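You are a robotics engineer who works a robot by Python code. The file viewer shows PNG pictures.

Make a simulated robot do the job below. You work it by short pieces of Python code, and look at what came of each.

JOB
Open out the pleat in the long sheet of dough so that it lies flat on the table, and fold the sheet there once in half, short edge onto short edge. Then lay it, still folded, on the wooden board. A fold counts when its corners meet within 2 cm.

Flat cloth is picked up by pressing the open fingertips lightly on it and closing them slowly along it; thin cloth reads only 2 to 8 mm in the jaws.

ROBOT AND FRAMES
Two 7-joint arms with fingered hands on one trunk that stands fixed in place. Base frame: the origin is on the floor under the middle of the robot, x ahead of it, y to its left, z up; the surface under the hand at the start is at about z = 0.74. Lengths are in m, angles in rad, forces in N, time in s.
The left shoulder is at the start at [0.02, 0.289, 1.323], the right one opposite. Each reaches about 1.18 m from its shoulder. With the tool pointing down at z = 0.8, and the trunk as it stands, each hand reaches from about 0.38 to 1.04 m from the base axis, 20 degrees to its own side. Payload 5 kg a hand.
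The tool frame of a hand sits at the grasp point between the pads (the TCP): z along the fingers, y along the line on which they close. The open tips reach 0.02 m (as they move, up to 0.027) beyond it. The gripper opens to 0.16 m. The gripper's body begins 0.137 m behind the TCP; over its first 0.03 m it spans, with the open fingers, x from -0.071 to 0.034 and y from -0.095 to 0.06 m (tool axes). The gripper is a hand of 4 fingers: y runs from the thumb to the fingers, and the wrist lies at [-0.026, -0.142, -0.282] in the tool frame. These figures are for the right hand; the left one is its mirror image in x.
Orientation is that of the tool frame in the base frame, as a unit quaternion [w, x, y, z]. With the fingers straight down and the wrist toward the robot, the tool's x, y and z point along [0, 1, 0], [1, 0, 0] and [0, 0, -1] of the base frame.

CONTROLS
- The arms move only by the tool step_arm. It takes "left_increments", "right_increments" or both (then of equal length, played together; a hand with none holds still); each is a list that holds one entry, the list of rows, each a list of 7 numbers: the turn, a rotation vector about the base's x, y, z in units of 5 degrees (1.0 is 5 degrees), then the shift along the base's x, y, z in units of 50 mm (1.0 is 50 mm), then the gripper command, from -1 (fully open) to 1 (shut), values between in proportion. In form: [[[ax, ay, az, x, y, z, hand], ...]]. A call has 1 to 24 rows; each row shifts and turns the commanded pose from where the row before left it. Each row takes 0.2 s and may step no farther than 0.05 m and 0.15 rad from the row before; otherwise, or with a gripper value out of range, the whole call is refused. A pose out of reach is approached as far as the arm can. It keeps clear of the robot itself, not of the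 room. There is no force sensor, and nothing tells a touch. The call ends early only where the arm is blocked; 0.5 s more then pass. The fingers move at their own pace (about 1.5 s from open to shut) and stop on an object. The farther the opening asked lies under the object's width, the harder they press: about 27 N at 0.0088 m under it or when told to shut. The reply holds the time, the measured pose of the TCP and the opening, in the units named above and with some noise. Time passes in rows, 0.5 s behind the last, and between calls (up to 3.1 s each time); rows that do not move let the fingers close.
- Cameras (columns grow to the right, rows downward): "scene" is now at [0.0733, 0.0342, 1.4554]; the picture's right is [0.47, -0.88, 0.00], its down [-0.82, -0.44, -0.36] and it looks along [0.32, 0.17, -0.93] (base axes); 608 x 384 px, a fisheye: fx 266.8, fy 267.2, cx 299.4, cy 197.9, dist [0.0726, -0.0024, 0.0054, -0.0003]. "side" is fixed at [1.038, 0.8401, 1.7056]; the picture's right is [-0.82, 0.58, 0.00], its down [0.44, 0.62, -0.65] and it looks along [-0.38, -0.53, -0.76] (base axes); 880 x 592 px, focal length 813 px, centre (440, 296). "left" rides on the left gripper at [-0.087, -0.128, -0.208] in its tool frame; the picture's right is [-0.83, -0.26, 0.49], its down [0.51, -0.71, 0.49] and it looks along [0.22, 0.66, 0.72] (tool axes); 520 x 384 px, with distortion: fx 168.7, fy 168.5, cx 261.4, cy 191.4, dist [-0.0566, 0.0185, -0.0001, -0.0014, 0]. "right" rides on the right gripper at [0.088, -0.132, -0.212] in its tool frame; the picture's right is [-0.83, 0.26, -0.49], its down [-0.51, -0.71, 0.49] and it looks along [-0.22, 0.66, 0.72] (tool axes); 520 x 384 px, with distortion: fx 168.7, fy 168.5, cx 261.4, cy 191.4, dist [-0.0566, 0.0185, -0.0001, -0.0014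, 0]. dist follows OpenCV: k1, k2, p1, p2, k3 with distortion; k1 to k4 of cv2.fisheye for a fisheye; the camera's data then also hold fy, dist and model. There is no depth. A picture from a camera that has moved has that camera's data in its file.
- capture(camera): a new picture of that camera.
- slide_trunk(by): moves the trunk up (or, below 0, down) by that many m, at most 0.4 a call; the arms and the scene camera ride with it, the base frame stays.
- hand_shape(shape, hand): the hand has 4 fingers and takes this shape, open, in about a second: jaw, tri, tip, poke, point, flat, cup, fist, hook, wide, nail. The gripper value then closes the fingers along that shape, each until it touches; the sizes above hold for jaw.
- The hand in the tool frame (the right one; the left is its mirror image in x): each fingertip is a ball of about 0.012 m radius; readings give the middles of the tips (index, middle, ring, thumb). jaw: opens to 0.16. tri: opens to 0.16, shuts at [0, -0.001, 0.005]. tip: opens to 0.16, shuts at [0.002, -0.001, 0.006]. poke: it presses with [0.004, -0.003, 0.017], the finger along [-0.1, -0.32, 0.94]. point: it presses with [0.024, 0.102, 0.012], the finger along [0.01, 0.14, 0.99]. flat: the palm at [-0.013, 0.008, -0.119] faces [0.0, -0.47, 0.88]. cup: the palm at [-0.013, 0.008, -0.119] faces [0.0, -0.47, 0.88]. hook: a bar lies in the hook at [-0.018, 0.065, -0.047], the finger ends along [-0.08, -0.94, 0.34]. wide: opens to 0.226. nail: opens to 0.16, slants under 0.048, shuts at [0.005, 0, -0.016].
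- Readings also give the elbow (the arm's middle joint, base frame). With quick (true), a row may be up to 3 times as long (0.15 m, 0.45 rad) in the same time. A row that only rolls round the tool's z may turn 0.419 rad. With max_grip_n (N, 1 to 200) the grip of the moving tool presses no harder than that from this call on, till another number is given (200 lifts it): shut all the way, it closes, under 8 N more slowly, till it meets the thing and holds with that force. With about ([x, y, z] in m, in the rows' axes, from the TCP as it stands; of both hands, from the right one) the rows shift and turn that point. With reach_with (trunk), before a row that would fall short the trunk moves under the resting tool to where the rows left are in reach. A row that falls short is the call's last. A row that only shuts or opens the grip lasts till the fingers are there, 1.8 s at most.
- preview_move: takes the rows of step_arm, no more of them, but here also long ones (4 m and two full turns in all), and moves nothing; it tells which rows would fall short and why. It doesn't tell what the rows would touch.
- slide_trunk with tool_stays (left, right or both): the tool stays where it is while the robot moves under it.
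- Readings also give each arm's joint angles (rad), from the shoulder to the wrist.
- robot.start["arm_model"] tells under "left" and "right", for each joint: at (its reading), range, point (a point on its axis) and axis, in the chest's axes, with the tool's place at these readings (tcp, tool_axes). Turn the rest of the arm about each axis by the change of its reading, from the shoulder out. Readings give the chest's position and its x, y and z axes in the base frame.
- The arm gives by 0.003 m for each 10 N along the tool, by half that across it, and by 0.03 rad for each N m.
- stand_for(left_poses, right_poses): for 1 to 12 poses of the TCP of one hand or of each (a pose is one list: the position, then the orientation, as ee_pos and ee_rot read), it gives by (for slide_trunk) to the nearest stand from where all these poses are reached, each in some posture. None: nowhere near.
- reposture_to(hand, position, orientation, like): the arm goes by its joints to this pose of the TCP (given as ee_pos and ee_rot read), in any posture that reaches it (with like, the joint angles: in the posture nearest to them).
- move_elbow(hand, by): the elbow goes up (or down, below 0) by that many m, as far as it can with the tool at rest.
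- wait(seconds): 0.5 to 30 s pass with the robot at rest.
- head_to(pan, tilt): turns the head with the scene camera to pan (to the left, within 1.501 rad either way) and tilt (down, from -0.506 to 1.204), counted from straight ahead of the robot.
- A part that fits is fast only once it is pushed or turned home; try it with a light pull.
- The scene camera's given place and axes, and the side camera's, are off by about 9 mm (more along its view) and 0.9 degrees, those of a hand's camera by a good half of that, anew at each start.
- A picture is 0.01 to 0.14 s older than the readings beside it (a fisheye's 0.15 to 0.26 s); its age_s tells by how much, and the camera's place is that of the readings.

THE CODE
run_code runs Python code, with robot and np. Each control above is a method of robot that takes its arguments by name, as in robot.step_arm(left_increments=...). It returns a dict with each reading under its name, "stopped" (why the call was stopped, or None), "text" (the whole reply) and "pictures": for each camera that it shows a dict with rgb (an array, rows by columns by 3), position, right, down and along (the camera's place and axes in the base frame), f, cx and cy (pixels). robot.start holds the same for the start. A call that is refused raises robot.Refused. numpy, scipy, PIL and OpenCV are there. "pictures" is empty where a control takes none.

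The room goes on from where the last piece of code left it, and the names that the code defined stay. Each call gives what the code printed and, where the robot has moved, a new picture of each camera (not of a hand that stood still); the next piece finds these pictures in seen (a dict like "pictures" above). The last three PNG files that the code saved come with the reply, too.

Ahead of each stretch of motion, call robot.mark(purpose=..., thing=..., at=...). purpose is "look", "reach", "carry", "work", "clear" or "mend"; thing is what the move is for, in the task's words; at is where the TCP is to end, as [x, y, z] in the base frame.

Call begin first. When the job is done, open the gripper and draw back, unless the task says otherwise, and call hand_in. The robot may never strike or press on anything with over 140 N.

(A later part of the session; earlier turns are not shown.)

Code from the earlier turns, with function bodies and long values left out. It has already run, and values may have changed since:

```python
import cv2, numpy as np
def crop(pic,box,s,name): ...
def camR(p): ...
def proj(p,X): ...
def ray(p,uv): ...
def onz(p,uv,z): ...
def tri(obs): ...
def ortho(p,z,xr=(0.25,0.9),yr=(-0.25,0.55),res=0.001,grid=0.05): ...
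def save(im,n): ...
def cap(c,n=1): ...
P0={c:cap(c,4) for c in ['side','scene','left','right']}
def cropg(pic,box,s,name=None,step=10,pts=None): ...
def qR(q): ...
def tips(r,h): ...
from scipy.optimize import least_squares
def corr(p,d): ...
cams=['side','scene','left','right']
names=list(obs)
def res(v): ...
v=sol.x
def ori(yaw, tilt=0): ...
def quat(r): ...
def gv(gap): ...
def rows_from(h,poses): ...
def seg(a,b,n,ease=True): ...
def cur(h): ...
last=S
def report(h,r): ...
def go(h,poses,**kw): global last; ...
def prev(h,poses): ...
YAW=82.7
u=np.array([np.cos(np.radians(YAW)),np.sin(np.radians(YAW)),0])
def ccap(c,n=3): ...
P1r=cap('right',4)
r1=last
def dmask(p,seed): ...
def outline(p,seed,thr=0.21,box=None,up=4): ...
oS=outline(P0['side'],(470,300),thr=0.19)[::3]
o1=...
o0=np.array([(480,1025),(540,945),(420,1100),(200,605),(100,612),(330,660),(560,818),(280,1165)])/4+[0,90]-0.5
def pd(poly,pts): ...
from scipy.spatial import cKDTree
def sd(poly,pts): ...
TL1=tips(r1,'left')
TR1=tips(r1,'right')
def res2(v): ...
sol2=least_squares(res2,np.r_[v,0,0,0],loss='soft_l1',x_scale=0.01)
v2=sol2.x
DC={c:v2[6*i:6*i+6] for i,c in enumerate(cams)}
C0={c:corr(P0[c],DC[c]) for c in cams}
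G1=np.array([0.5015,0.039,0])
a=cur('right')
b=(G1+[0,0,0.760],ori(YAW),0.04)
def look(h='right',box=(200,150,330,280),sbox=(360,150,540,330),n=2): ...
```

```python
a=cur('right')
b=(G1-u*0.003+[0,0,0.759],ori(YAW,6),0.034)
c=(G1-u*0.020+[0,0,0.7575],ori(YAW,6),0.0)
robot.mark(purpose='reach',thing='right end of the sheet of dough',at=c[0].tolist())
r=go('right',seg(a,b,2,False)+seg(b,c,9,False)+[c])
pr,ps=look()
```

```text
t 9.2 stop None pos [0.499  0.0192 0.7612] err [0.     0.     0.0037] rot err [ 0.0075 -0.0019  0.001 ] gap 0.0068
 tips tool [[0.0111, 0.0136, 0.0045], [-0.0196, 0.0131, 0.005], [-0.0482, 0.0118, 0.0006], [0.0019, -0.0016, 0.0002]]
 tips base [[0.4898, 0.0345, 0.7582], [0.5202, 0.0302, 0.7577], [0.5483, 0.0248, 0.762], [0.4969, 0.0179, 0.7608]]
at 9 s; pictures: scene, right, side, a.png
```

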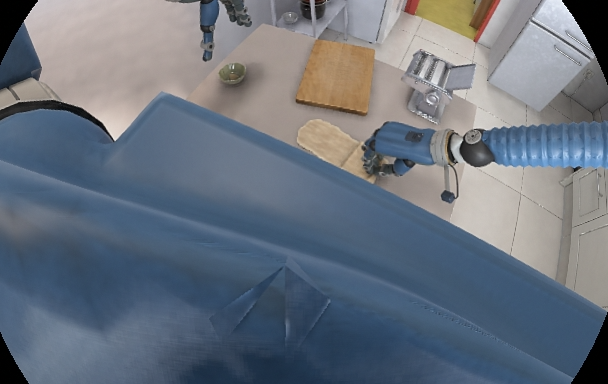

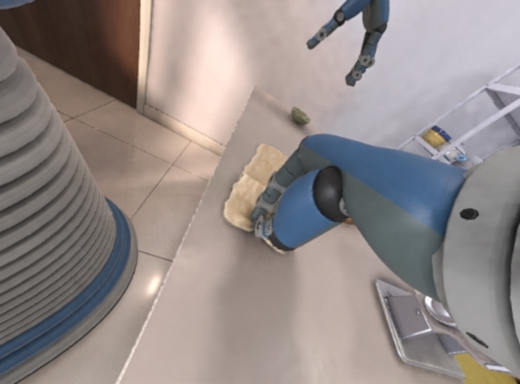

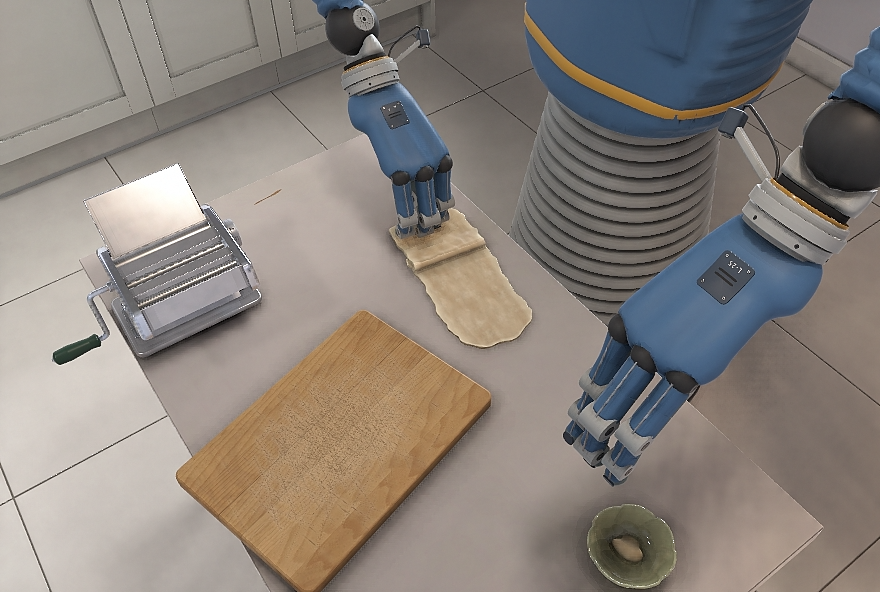

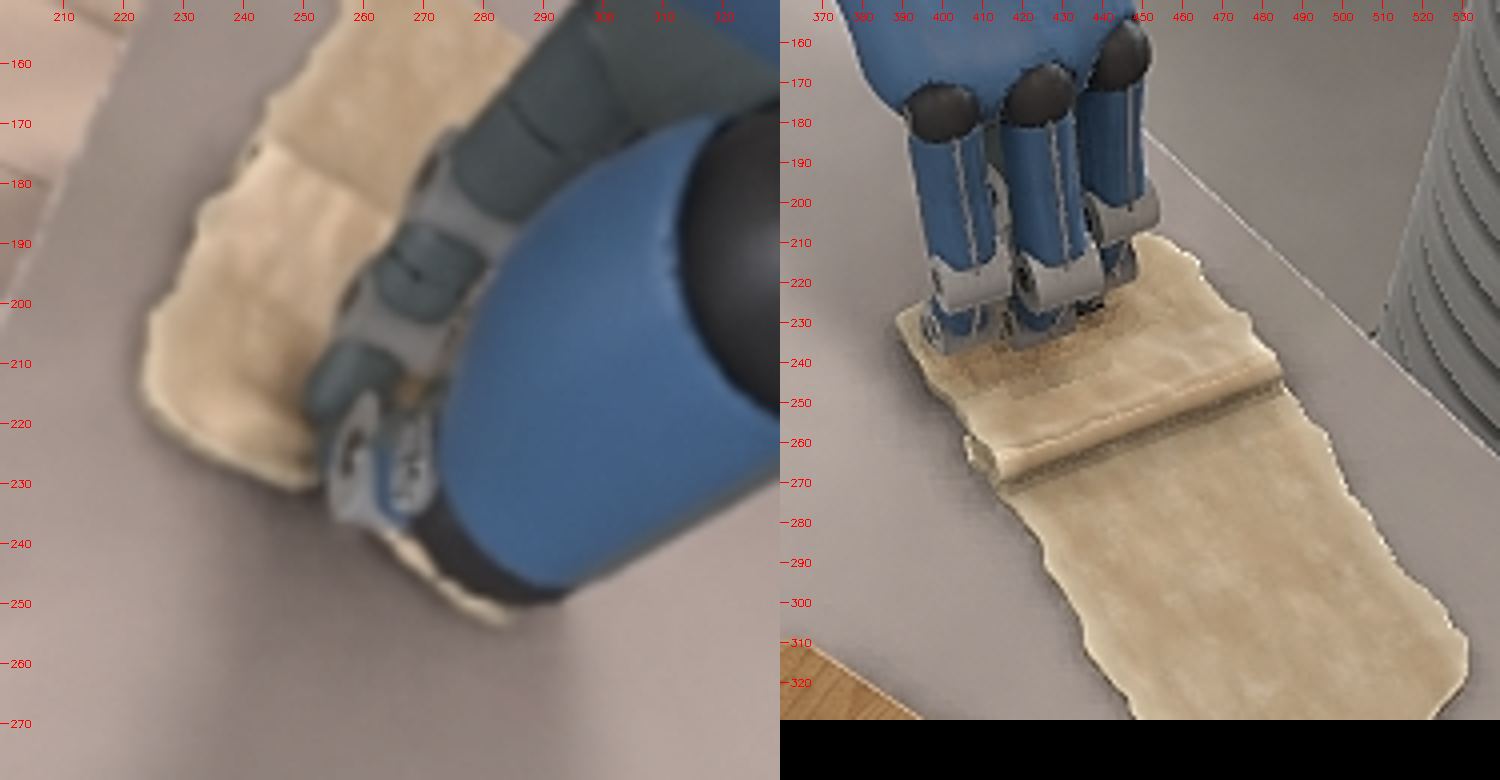

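```python
a=cur('right')
b=(a[0]-u*0.025+[0,0,0.028],ori(YAW,6),0.0)
robot.mark(purpose='work',thing='pleat in the sheet of dough',at=b[0].tolist())
m=(a[0]-u*0.003+[0,0,0.012],ori(YAW,6),0.0)
r=go('right',seg(a,m,2,False)+seg(m,b,3,False))
pr,ps=look(sbox=(350,150,530,330))
```

```text
t 10.8 stop None pos [ 0.4946 -0.0075  0.7857] err [-0.0012 -0.0019  0.0002] rot err [ 0.0014 -0.0016  0.0031] gap 0.0002
 tips tool [[0.0109, 0.0098, 0.0063], [-0.0183, 0.0073, 0.0061], [-0.0482, 0.009, 0.0004], [0.0002, -0.0096, 0.0046]]
 tips base [[0.4851, 0.0042, 0.7805], [0.5137, -0.0019, 0.7804], [0.5435, -0.0046, 0.7863], [0.4933, -0.0165, 0.7801]]
at 11 s; pictures: scene, right, side, a.png
```

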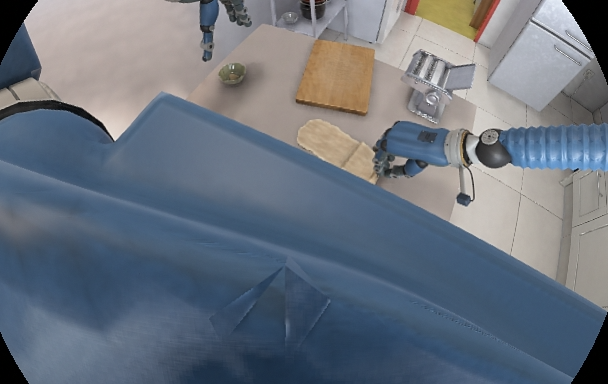

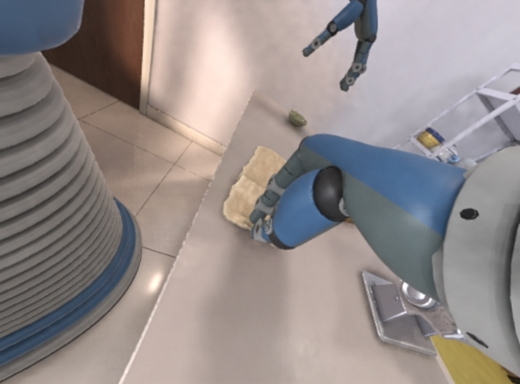

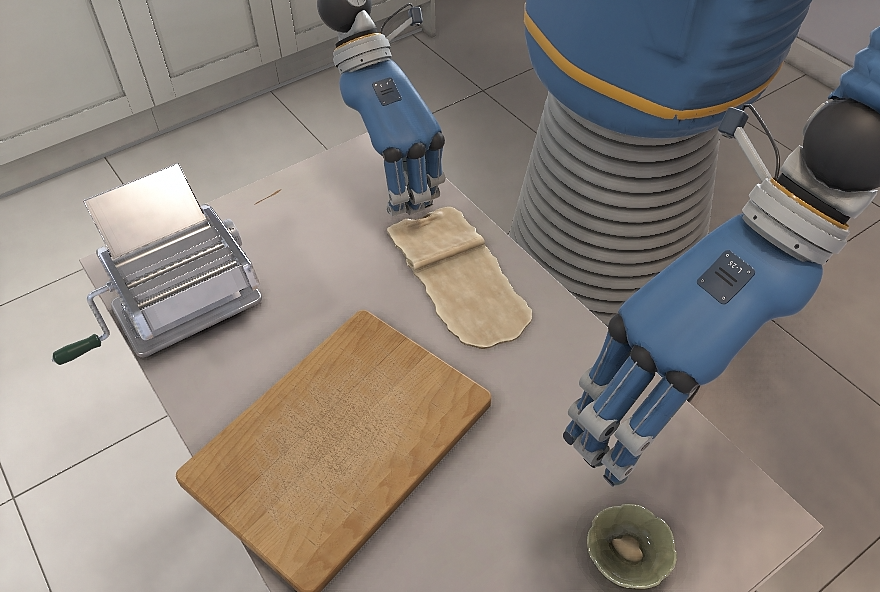

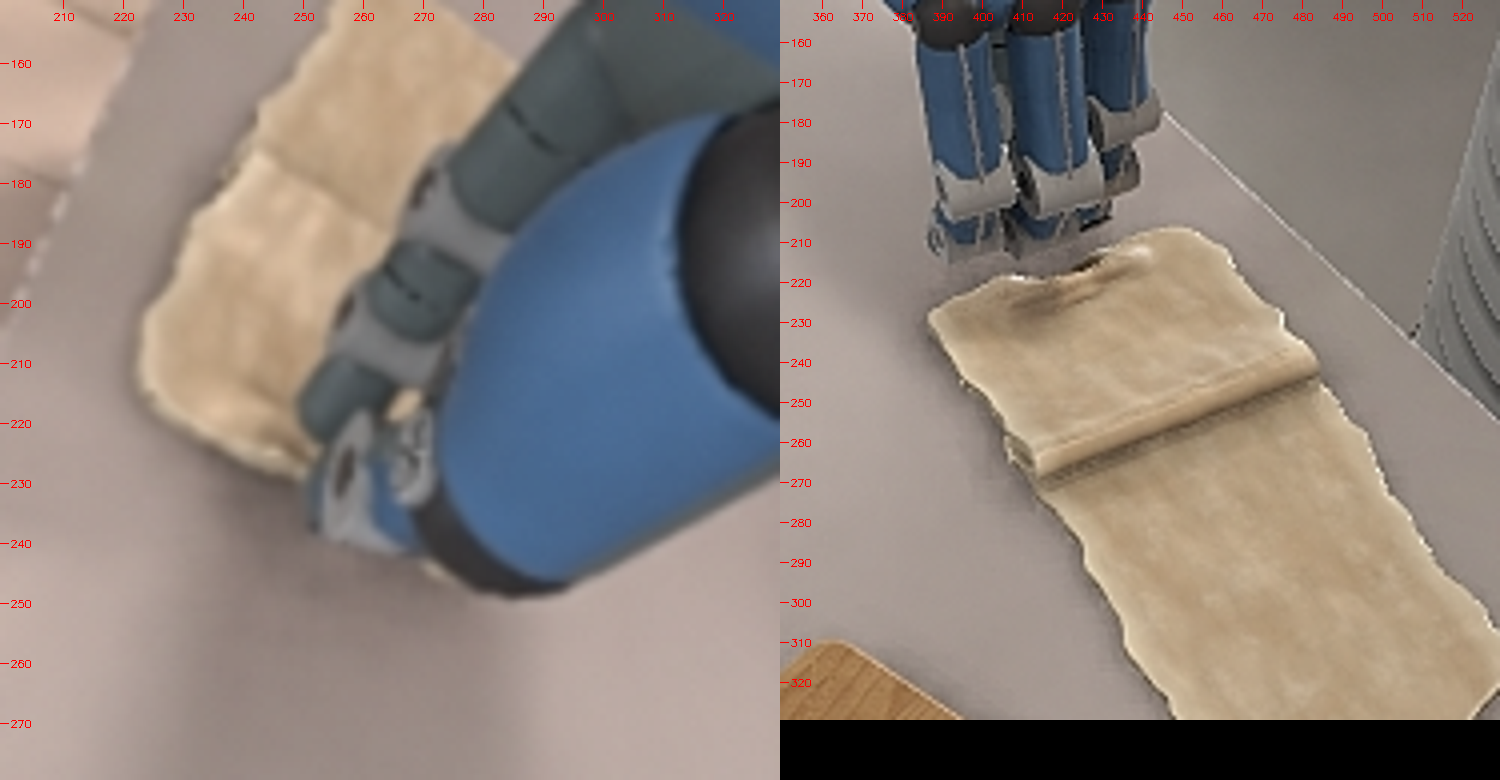

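```python
ps=ccap('side',6); pc=ccap('scene',6)
cropg(ps,(375,190,500,290),10,'a.png')
save(np.vstack([ortho(pr,0.745,xr=(0.38,0.62),yr=(-0.1,0.32),res=0.0005,grid=0.02),ortho(ps,0.745,xr=(0.38,0.62),yr=(-0.1,0.32),res=0.0005,grid=0.02)]),'b.png')
cropg(pc,(320,120,420,200),10,'c.png')
```

```text
at 11 s; pictures: a.png, b.png, c.png
```

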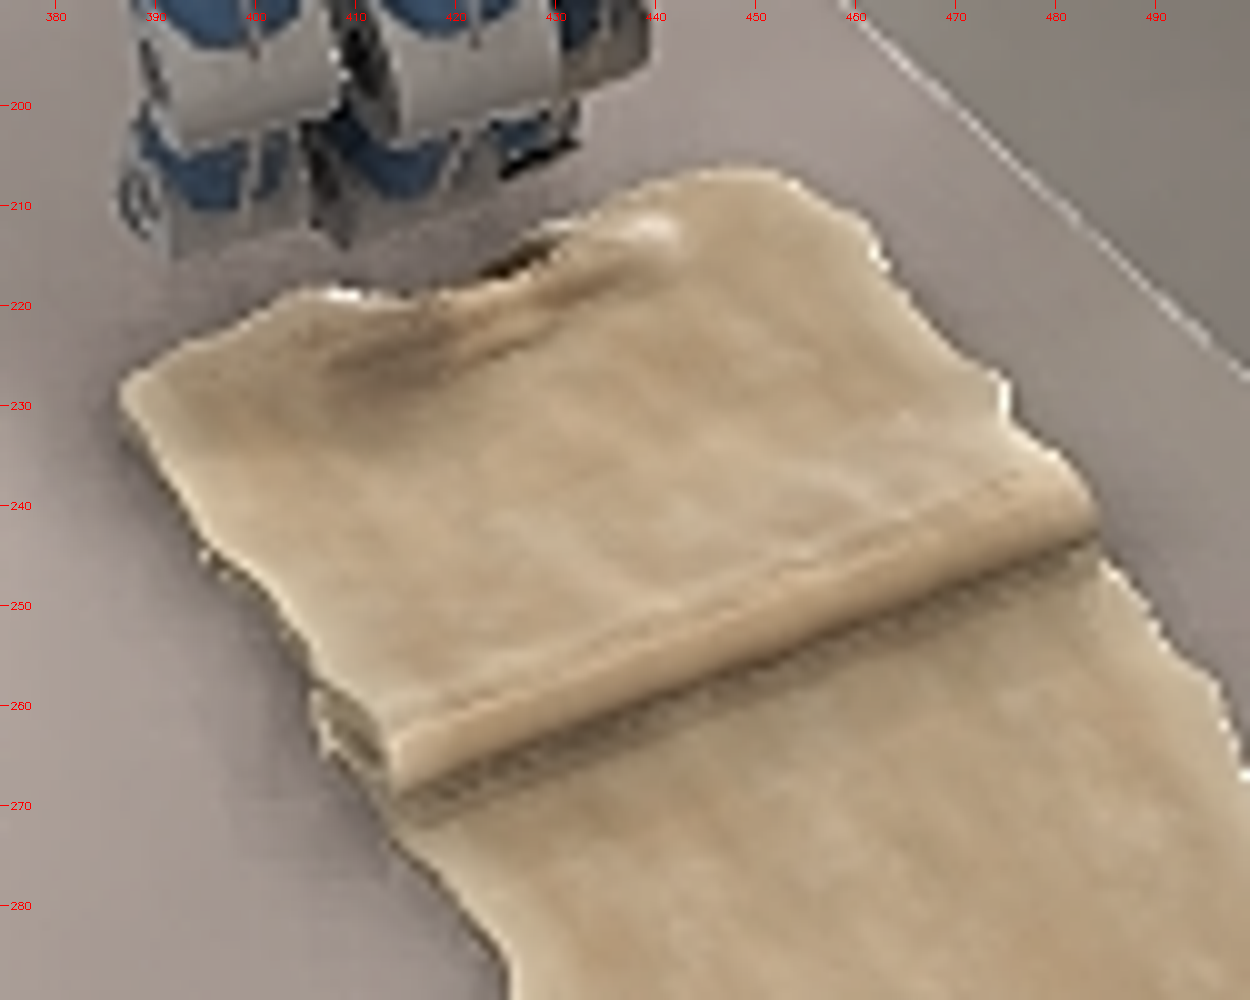

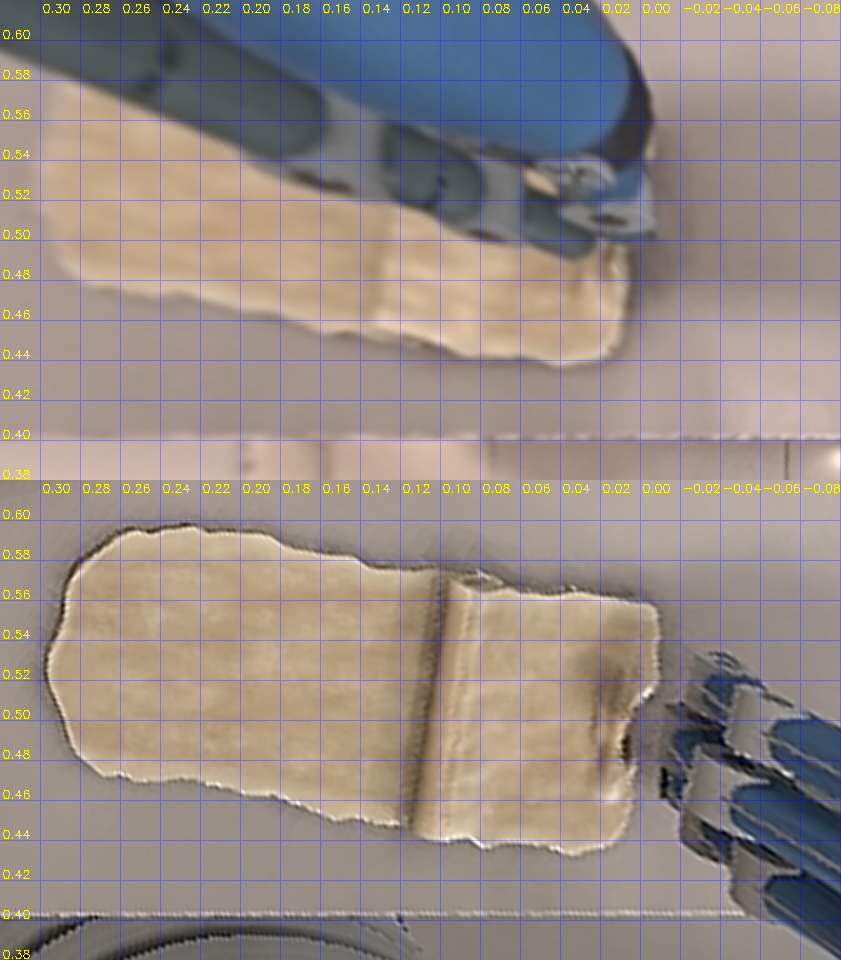

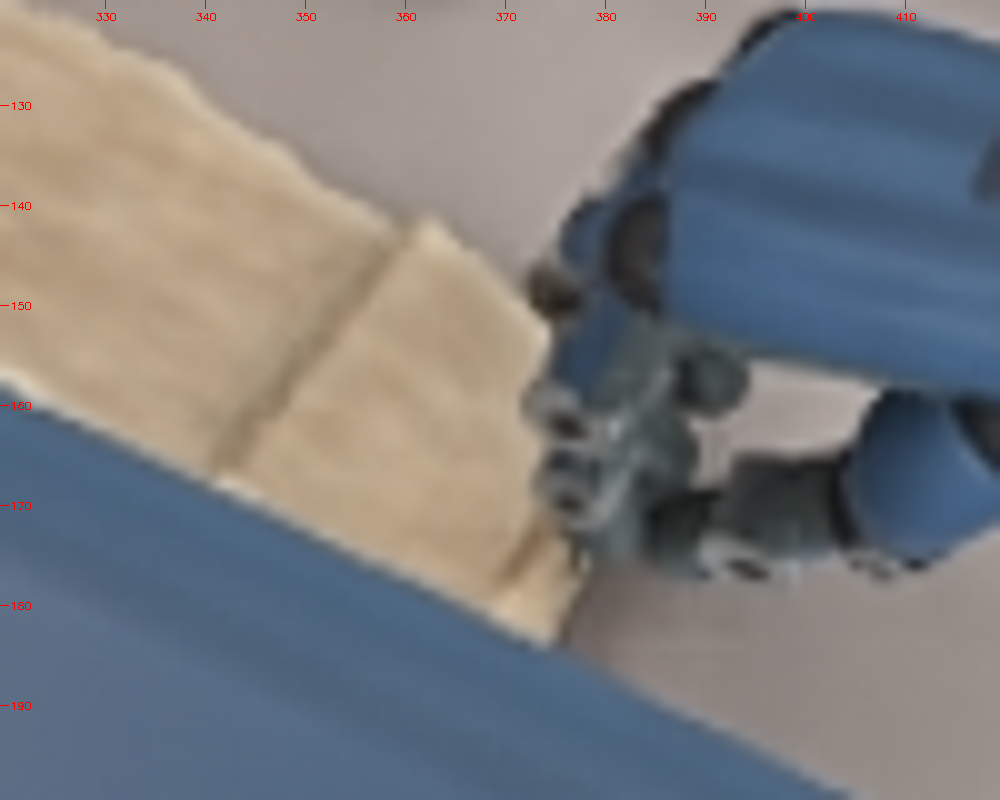

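```python
def pose_at(ptool,target,rot,g): return (np.array(target,float)-rot.apply(ptool),rot,g)
Fm=np.array([-0.004,0.032,0.0063])  # middle of index+middle tips at gap 0.04
o=ori(YAW,-10)
T=np.array([0.502,0.064,0])
a=cur('right'); b=pose_at(Fm,T+[0,0,0.775],o,0.04); c=pose_at(Fm,T+[0,0,0.7555],o,0.04)
robot.mark(purpose='mend',thing='right end of the sheet of dough',at=c[0].tolist())
r=go('right',seg(a,b,4)+seg(b,c,3)+[c])
pr,ps=look(sbox=(350,150,530,330))
```

```text
t 12.7 stop None pos [0.4926 0.0335 0.769 ] err [-0.0016 -0.0008  0.0017] rot err [ 0.0002  0.0046 -0.0036] gap 0.0399
 tips tool [[0.0101, 0.0319, 0.0066], [-0.0202, 0.0318, 0.0061], [-0.0484, 0.0334, 0.0001], [-0.0009, -0.0335, 0.0047]]
 tips base [[0.4865, 0.0648, 0.757], [0.5165, 0.0609, 0.7574], [0.5449, 0.0598, 0.7629], [0.4891, -0.0001, 0.7702]]
at 13 s; pictures: scene, right, side, a.png
```

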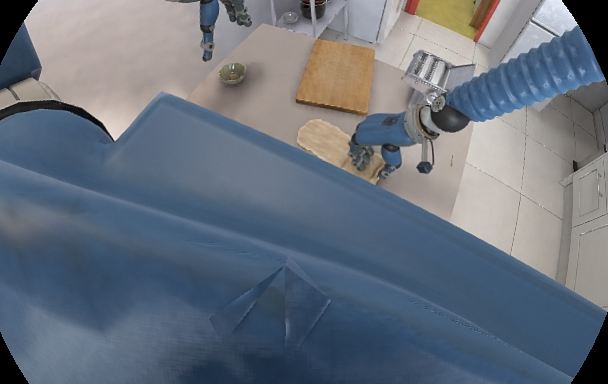

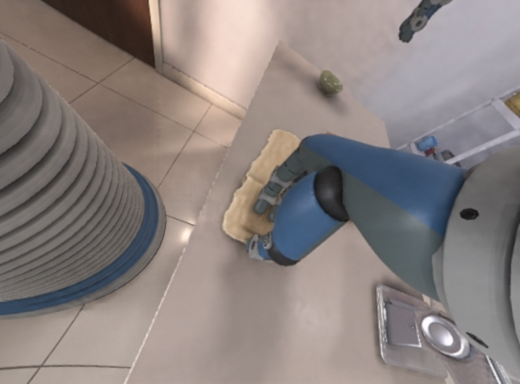

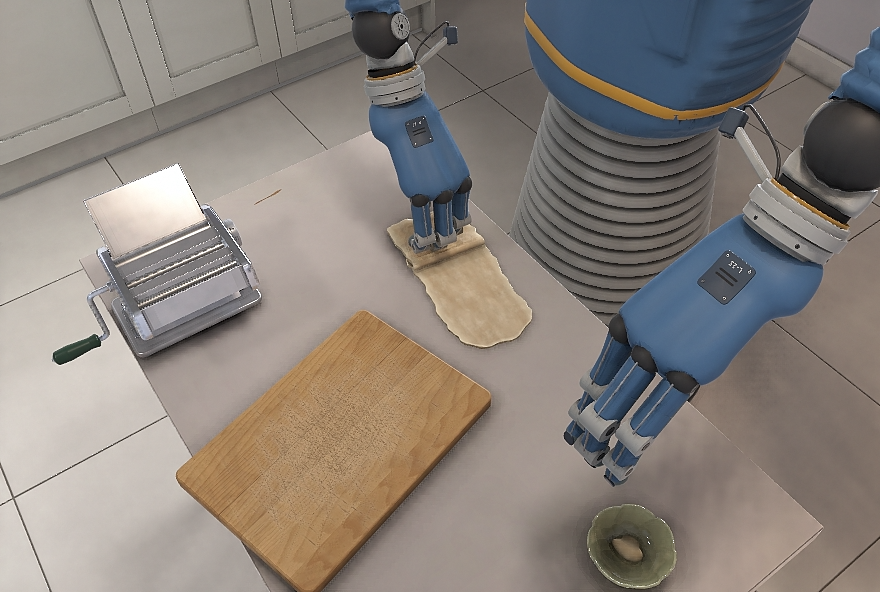

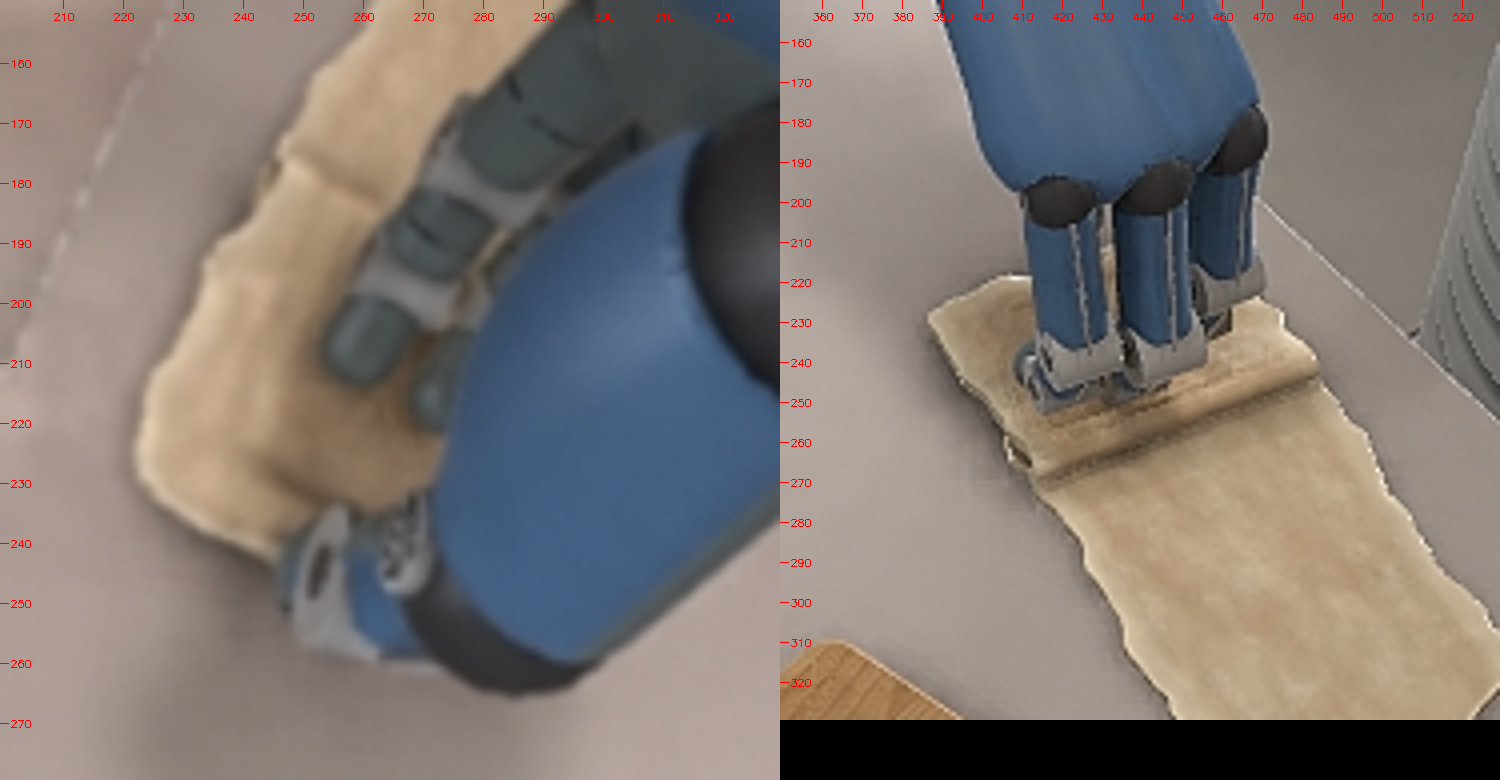

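```python
a=cur('right'); b=(a[0]+[0,0,-0.001],a[1],a[2]); c=(b[0]-u*0.03,a[1],a[2])
robot.mark(purpose='work',thing='pleat in the sheet of dough',at=(b[0]-u*0.07).tolist())
r=go('right',[b]+seg(b,c,6,False))
pr,ps=look(sbox=(350,150,530,330))
def top(ps,z=0.745,n='b.png',xr=(0.38,0.62),yr=(-0.14,0.34)): save(ortho(ps,z,xr=xr,yr=yr,res=0.0004,grid=0.02),n)
top(ps)
```

```text
t 14.5 stop None pos [0.4897 0.004  0.769 ] err [-0.0007 -0.0006  0.0027] rot err [ 0.0079  0.0001 -0.0033] gap 0.04
 tips tool [[0.0101, 0.0319, 0.0066], [-0.0202, 0.0318, 0.0061], [-0.0484, 0.0334, 0.0001], [-0.0009, -0.0335, 0.0047]]
 tips base [[0.4836, 0.0354, 0.7572], [0.5137, 0.0315, 0.7577], [0.542, 0.0303, 0.7633], [0.4862, -0.0296, 0.7699]]
at 14 s; pictures: scene, right, side, a.png, b.png
```

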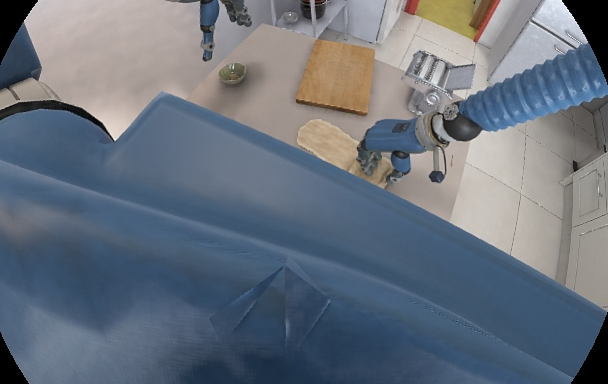

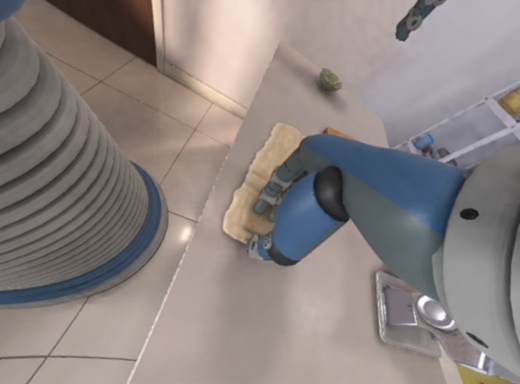

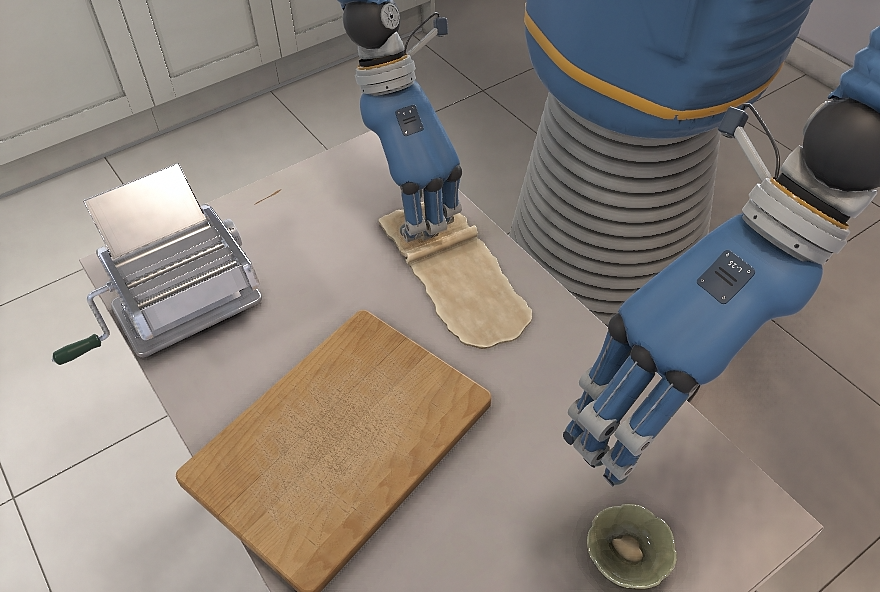

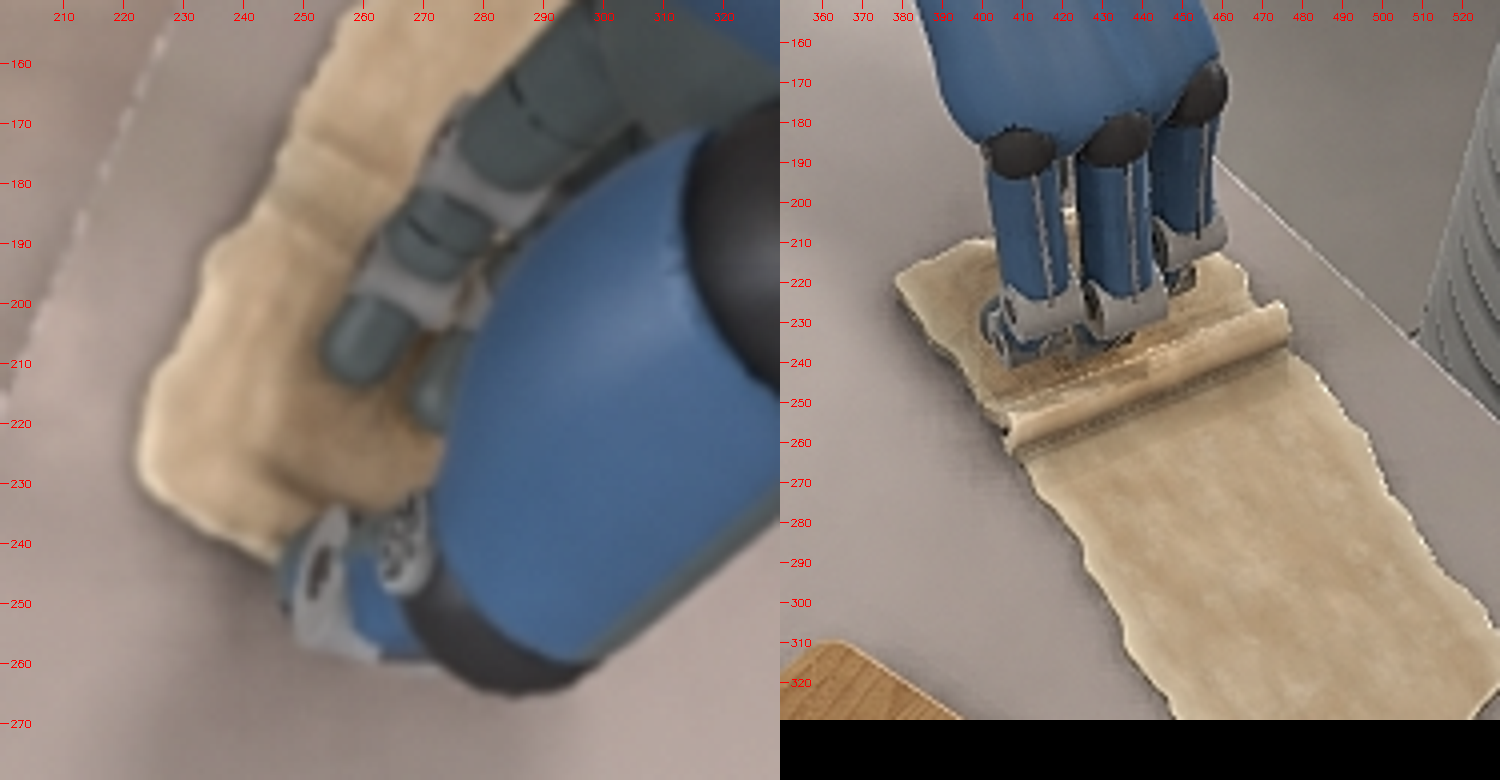

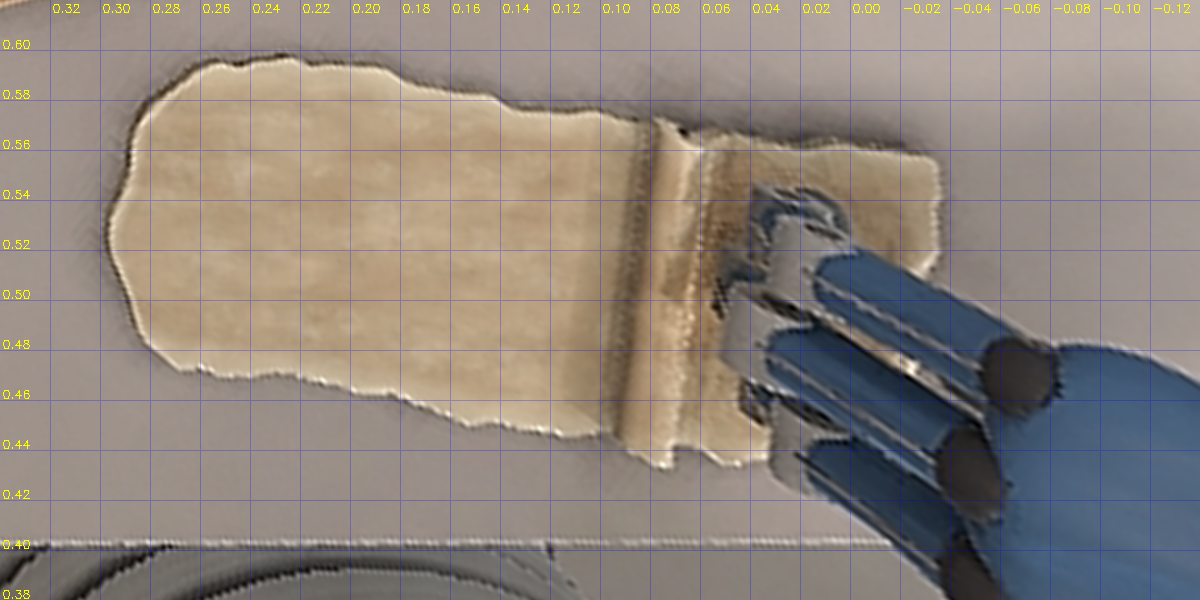

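```python
a=cur('right'); c=(a[0]-u*0.035,a[1],a[2])
robot.mark(purpose='work',thing='pleat in the sheet of dough',at=c[0].tolist())
r=go('right',seg(a,c,7,False))
pr,ps=look(sbox=(350,150,530,330))
top(ps)
```

```text
t 16.4 stop None pos [ 0.4847 -0.0304  0.77  ] err [-0.0012 -0.0003  0.0037] rot err [ 0.0079  0.0001 -0.0033] gap 0.0406
 tips tool [[0.0112, 0.0331, 0.0067], [-0.0202, 0.0318, 0.0061], [-0.0484, 0.0334, 0.0001], [-0.0009, -0.0335, 0.0047]]
 tips base [[0.4777, 0.0023, 0.7579], [0.5087, -0.0029, 0.7587], [0.537, -0.0041, 0.7643], [0.4812, -0.064, 0.7709]]
at 16 s; pictures: scene, right, side, a.png, b.png
```

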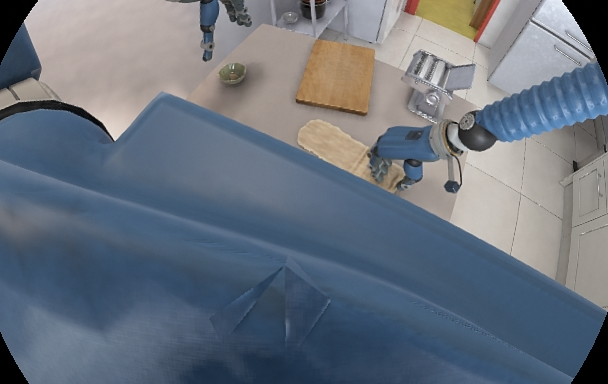

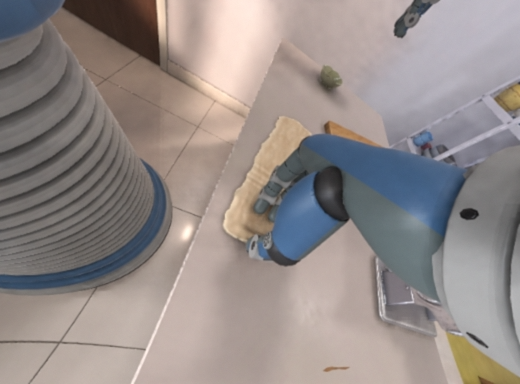

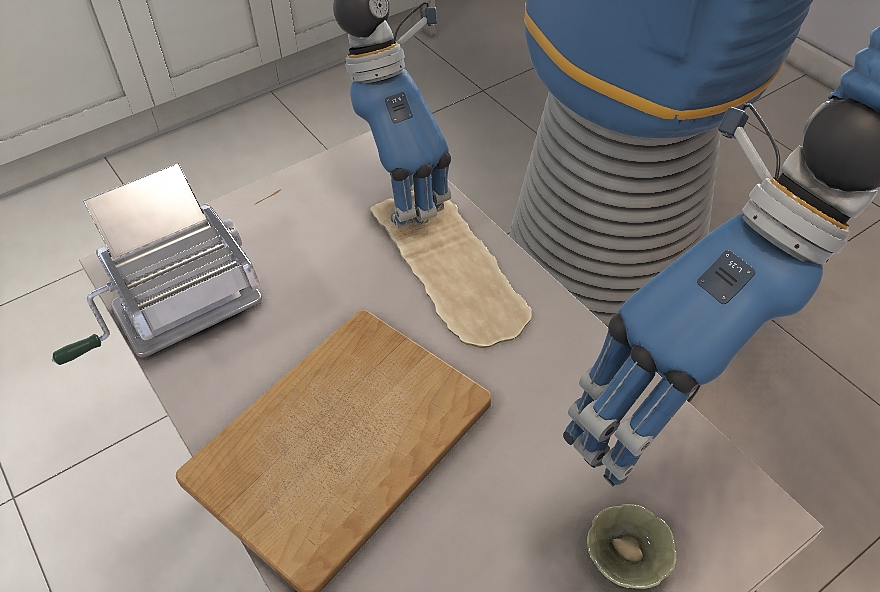

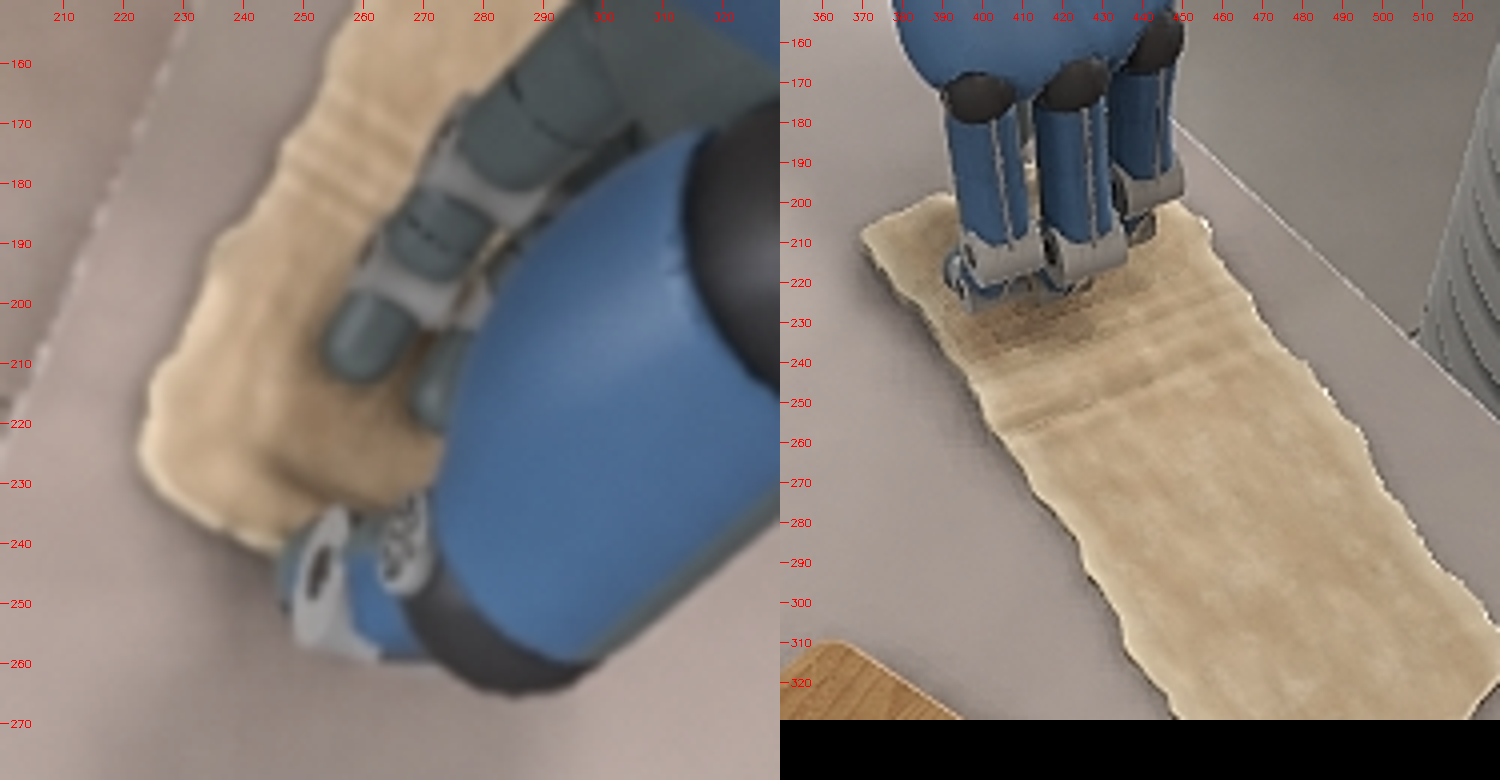

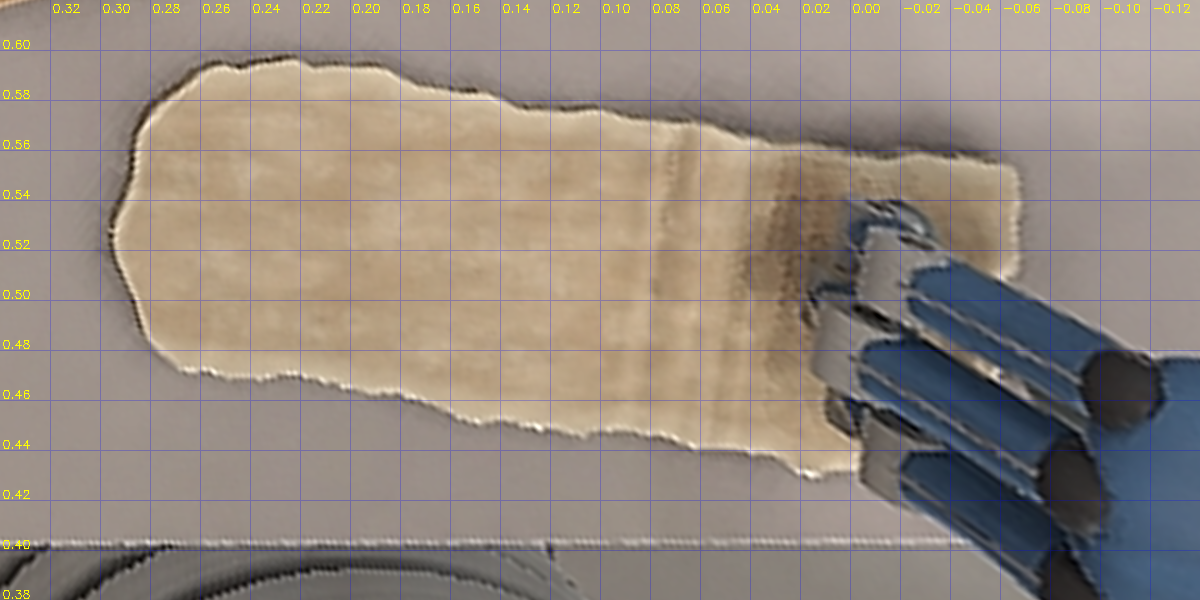

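```python
pr=ccap('right',5); pc=ccap('scene',5); ps=ccap('side',5)
kw=dict(xr=(0.40,0.58),yr=(-0.10,0.06),res=0.0003,grid=0.02)
save(np.hstack([ortho(p,0.746,**kw) for p in (pr,pc,ps)]),'a.png')
print(tips(last,'right'))
```

```text
[[ 0.4777  0.0023  0.7579]
 [ 0.5087 -0.0029  0.7587]
 [ 0.537  -0.0041  0.7643]
 [ 0.4812 -0.064   0.7709]]
at 16 s; pictures: a.png
```

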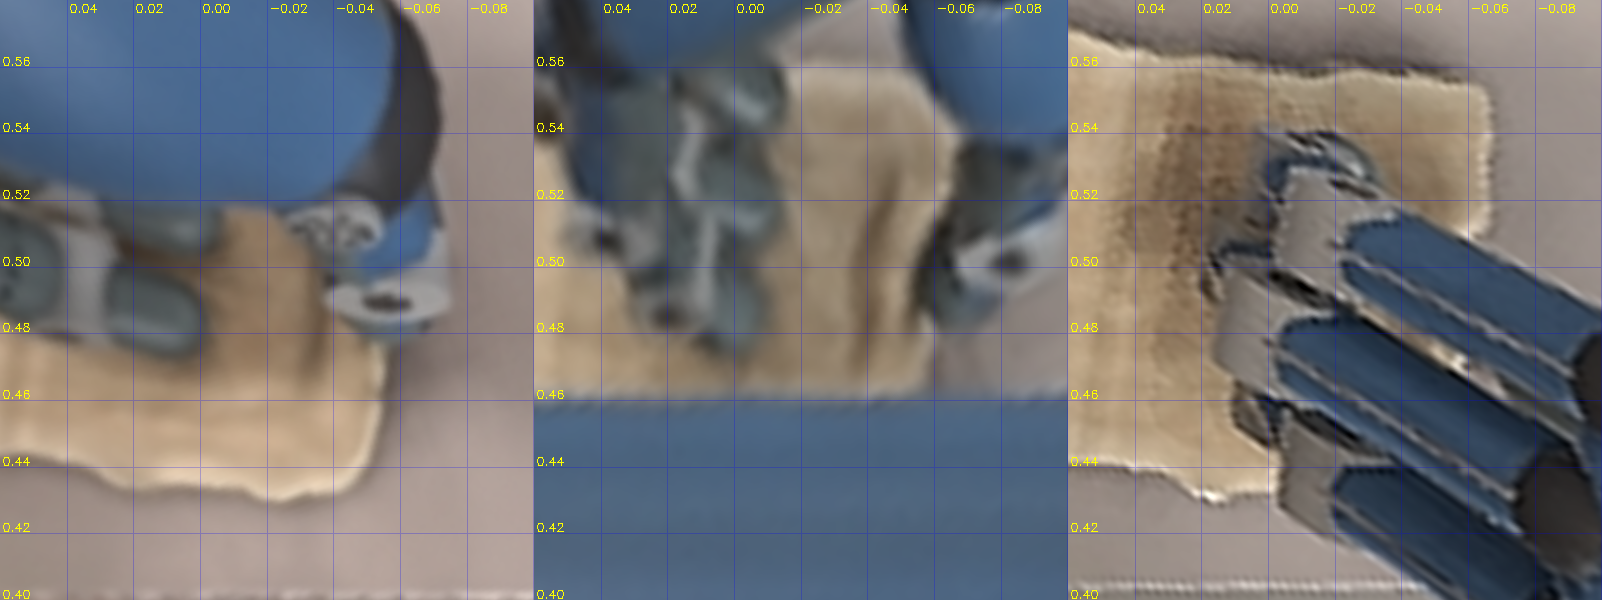

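```python
Th=np.array([0.0,-0.0336,0.0049])
o=ori(YAW,6); C=np.array([0.4875,-0.044,0])
a=cur('right')
p1=pose_at(Th,C-u*0.006+[0,0,0.777],ori(YAW,-2),0.04)
p2=pose_at(Th,C+[0,0,0.769],o,0.04)
p3=pose_at(Th,C-u*0.005+[0,0,0.7572],o,0.04)
p4=pose_at(Th,C-u*0.018+[0,0,0.7568],o,0.04)
p5=pose_at(Th,C-u*0.016+[0,0,0.785],ori(YAW,3),0.04)
robot.mark(purpose='mend',thing='pucker at the right end of the sheet of dough',at=p4[0].tolist())
r=go('right',seg(a,p1,2,False)+seg(p1,p2,2,False)+seg(p2,p3,3,False)+seg(p3,p4,4,False)+[p4]+seg(p4,p5,2,False))
pr,ps=look(sbox=(340,140,520,320),n=4); pc=ccap('scene',4)
kw=dict(xr=(0.40,0.58),yr=(-0.11,0.05),res=0.0003,grid=0.02)
save(np.hstack([ortho(p,0.746,**kw) for p in (pr,pc,ps)]),'b.png')
```

```text
t 19.8 stop None pos [ 0.4894 -0.0279  0.7923] err [-0.0003 -0.0011  0.0006] rot err [-0.0023 -0.0004 -0.0027] gap 0.0398
 tips tool [[0.0102, 0.0323, 0.0062], [-0.02, 0.0325, 0.0061], [-0.0484, 0.0334, 0.0001], [-0.0002, -0.0338, 0.0051]]
 tips base [[0.4835, 0.0057, 0.7877], [0.5135, 0.002, 0.7879], [0.5417, -0.0011, 0.7939], [0.4853, -0.0611, 0.7855]]
at 20 s; pictures: scene, right, side, a.png, b.png
```

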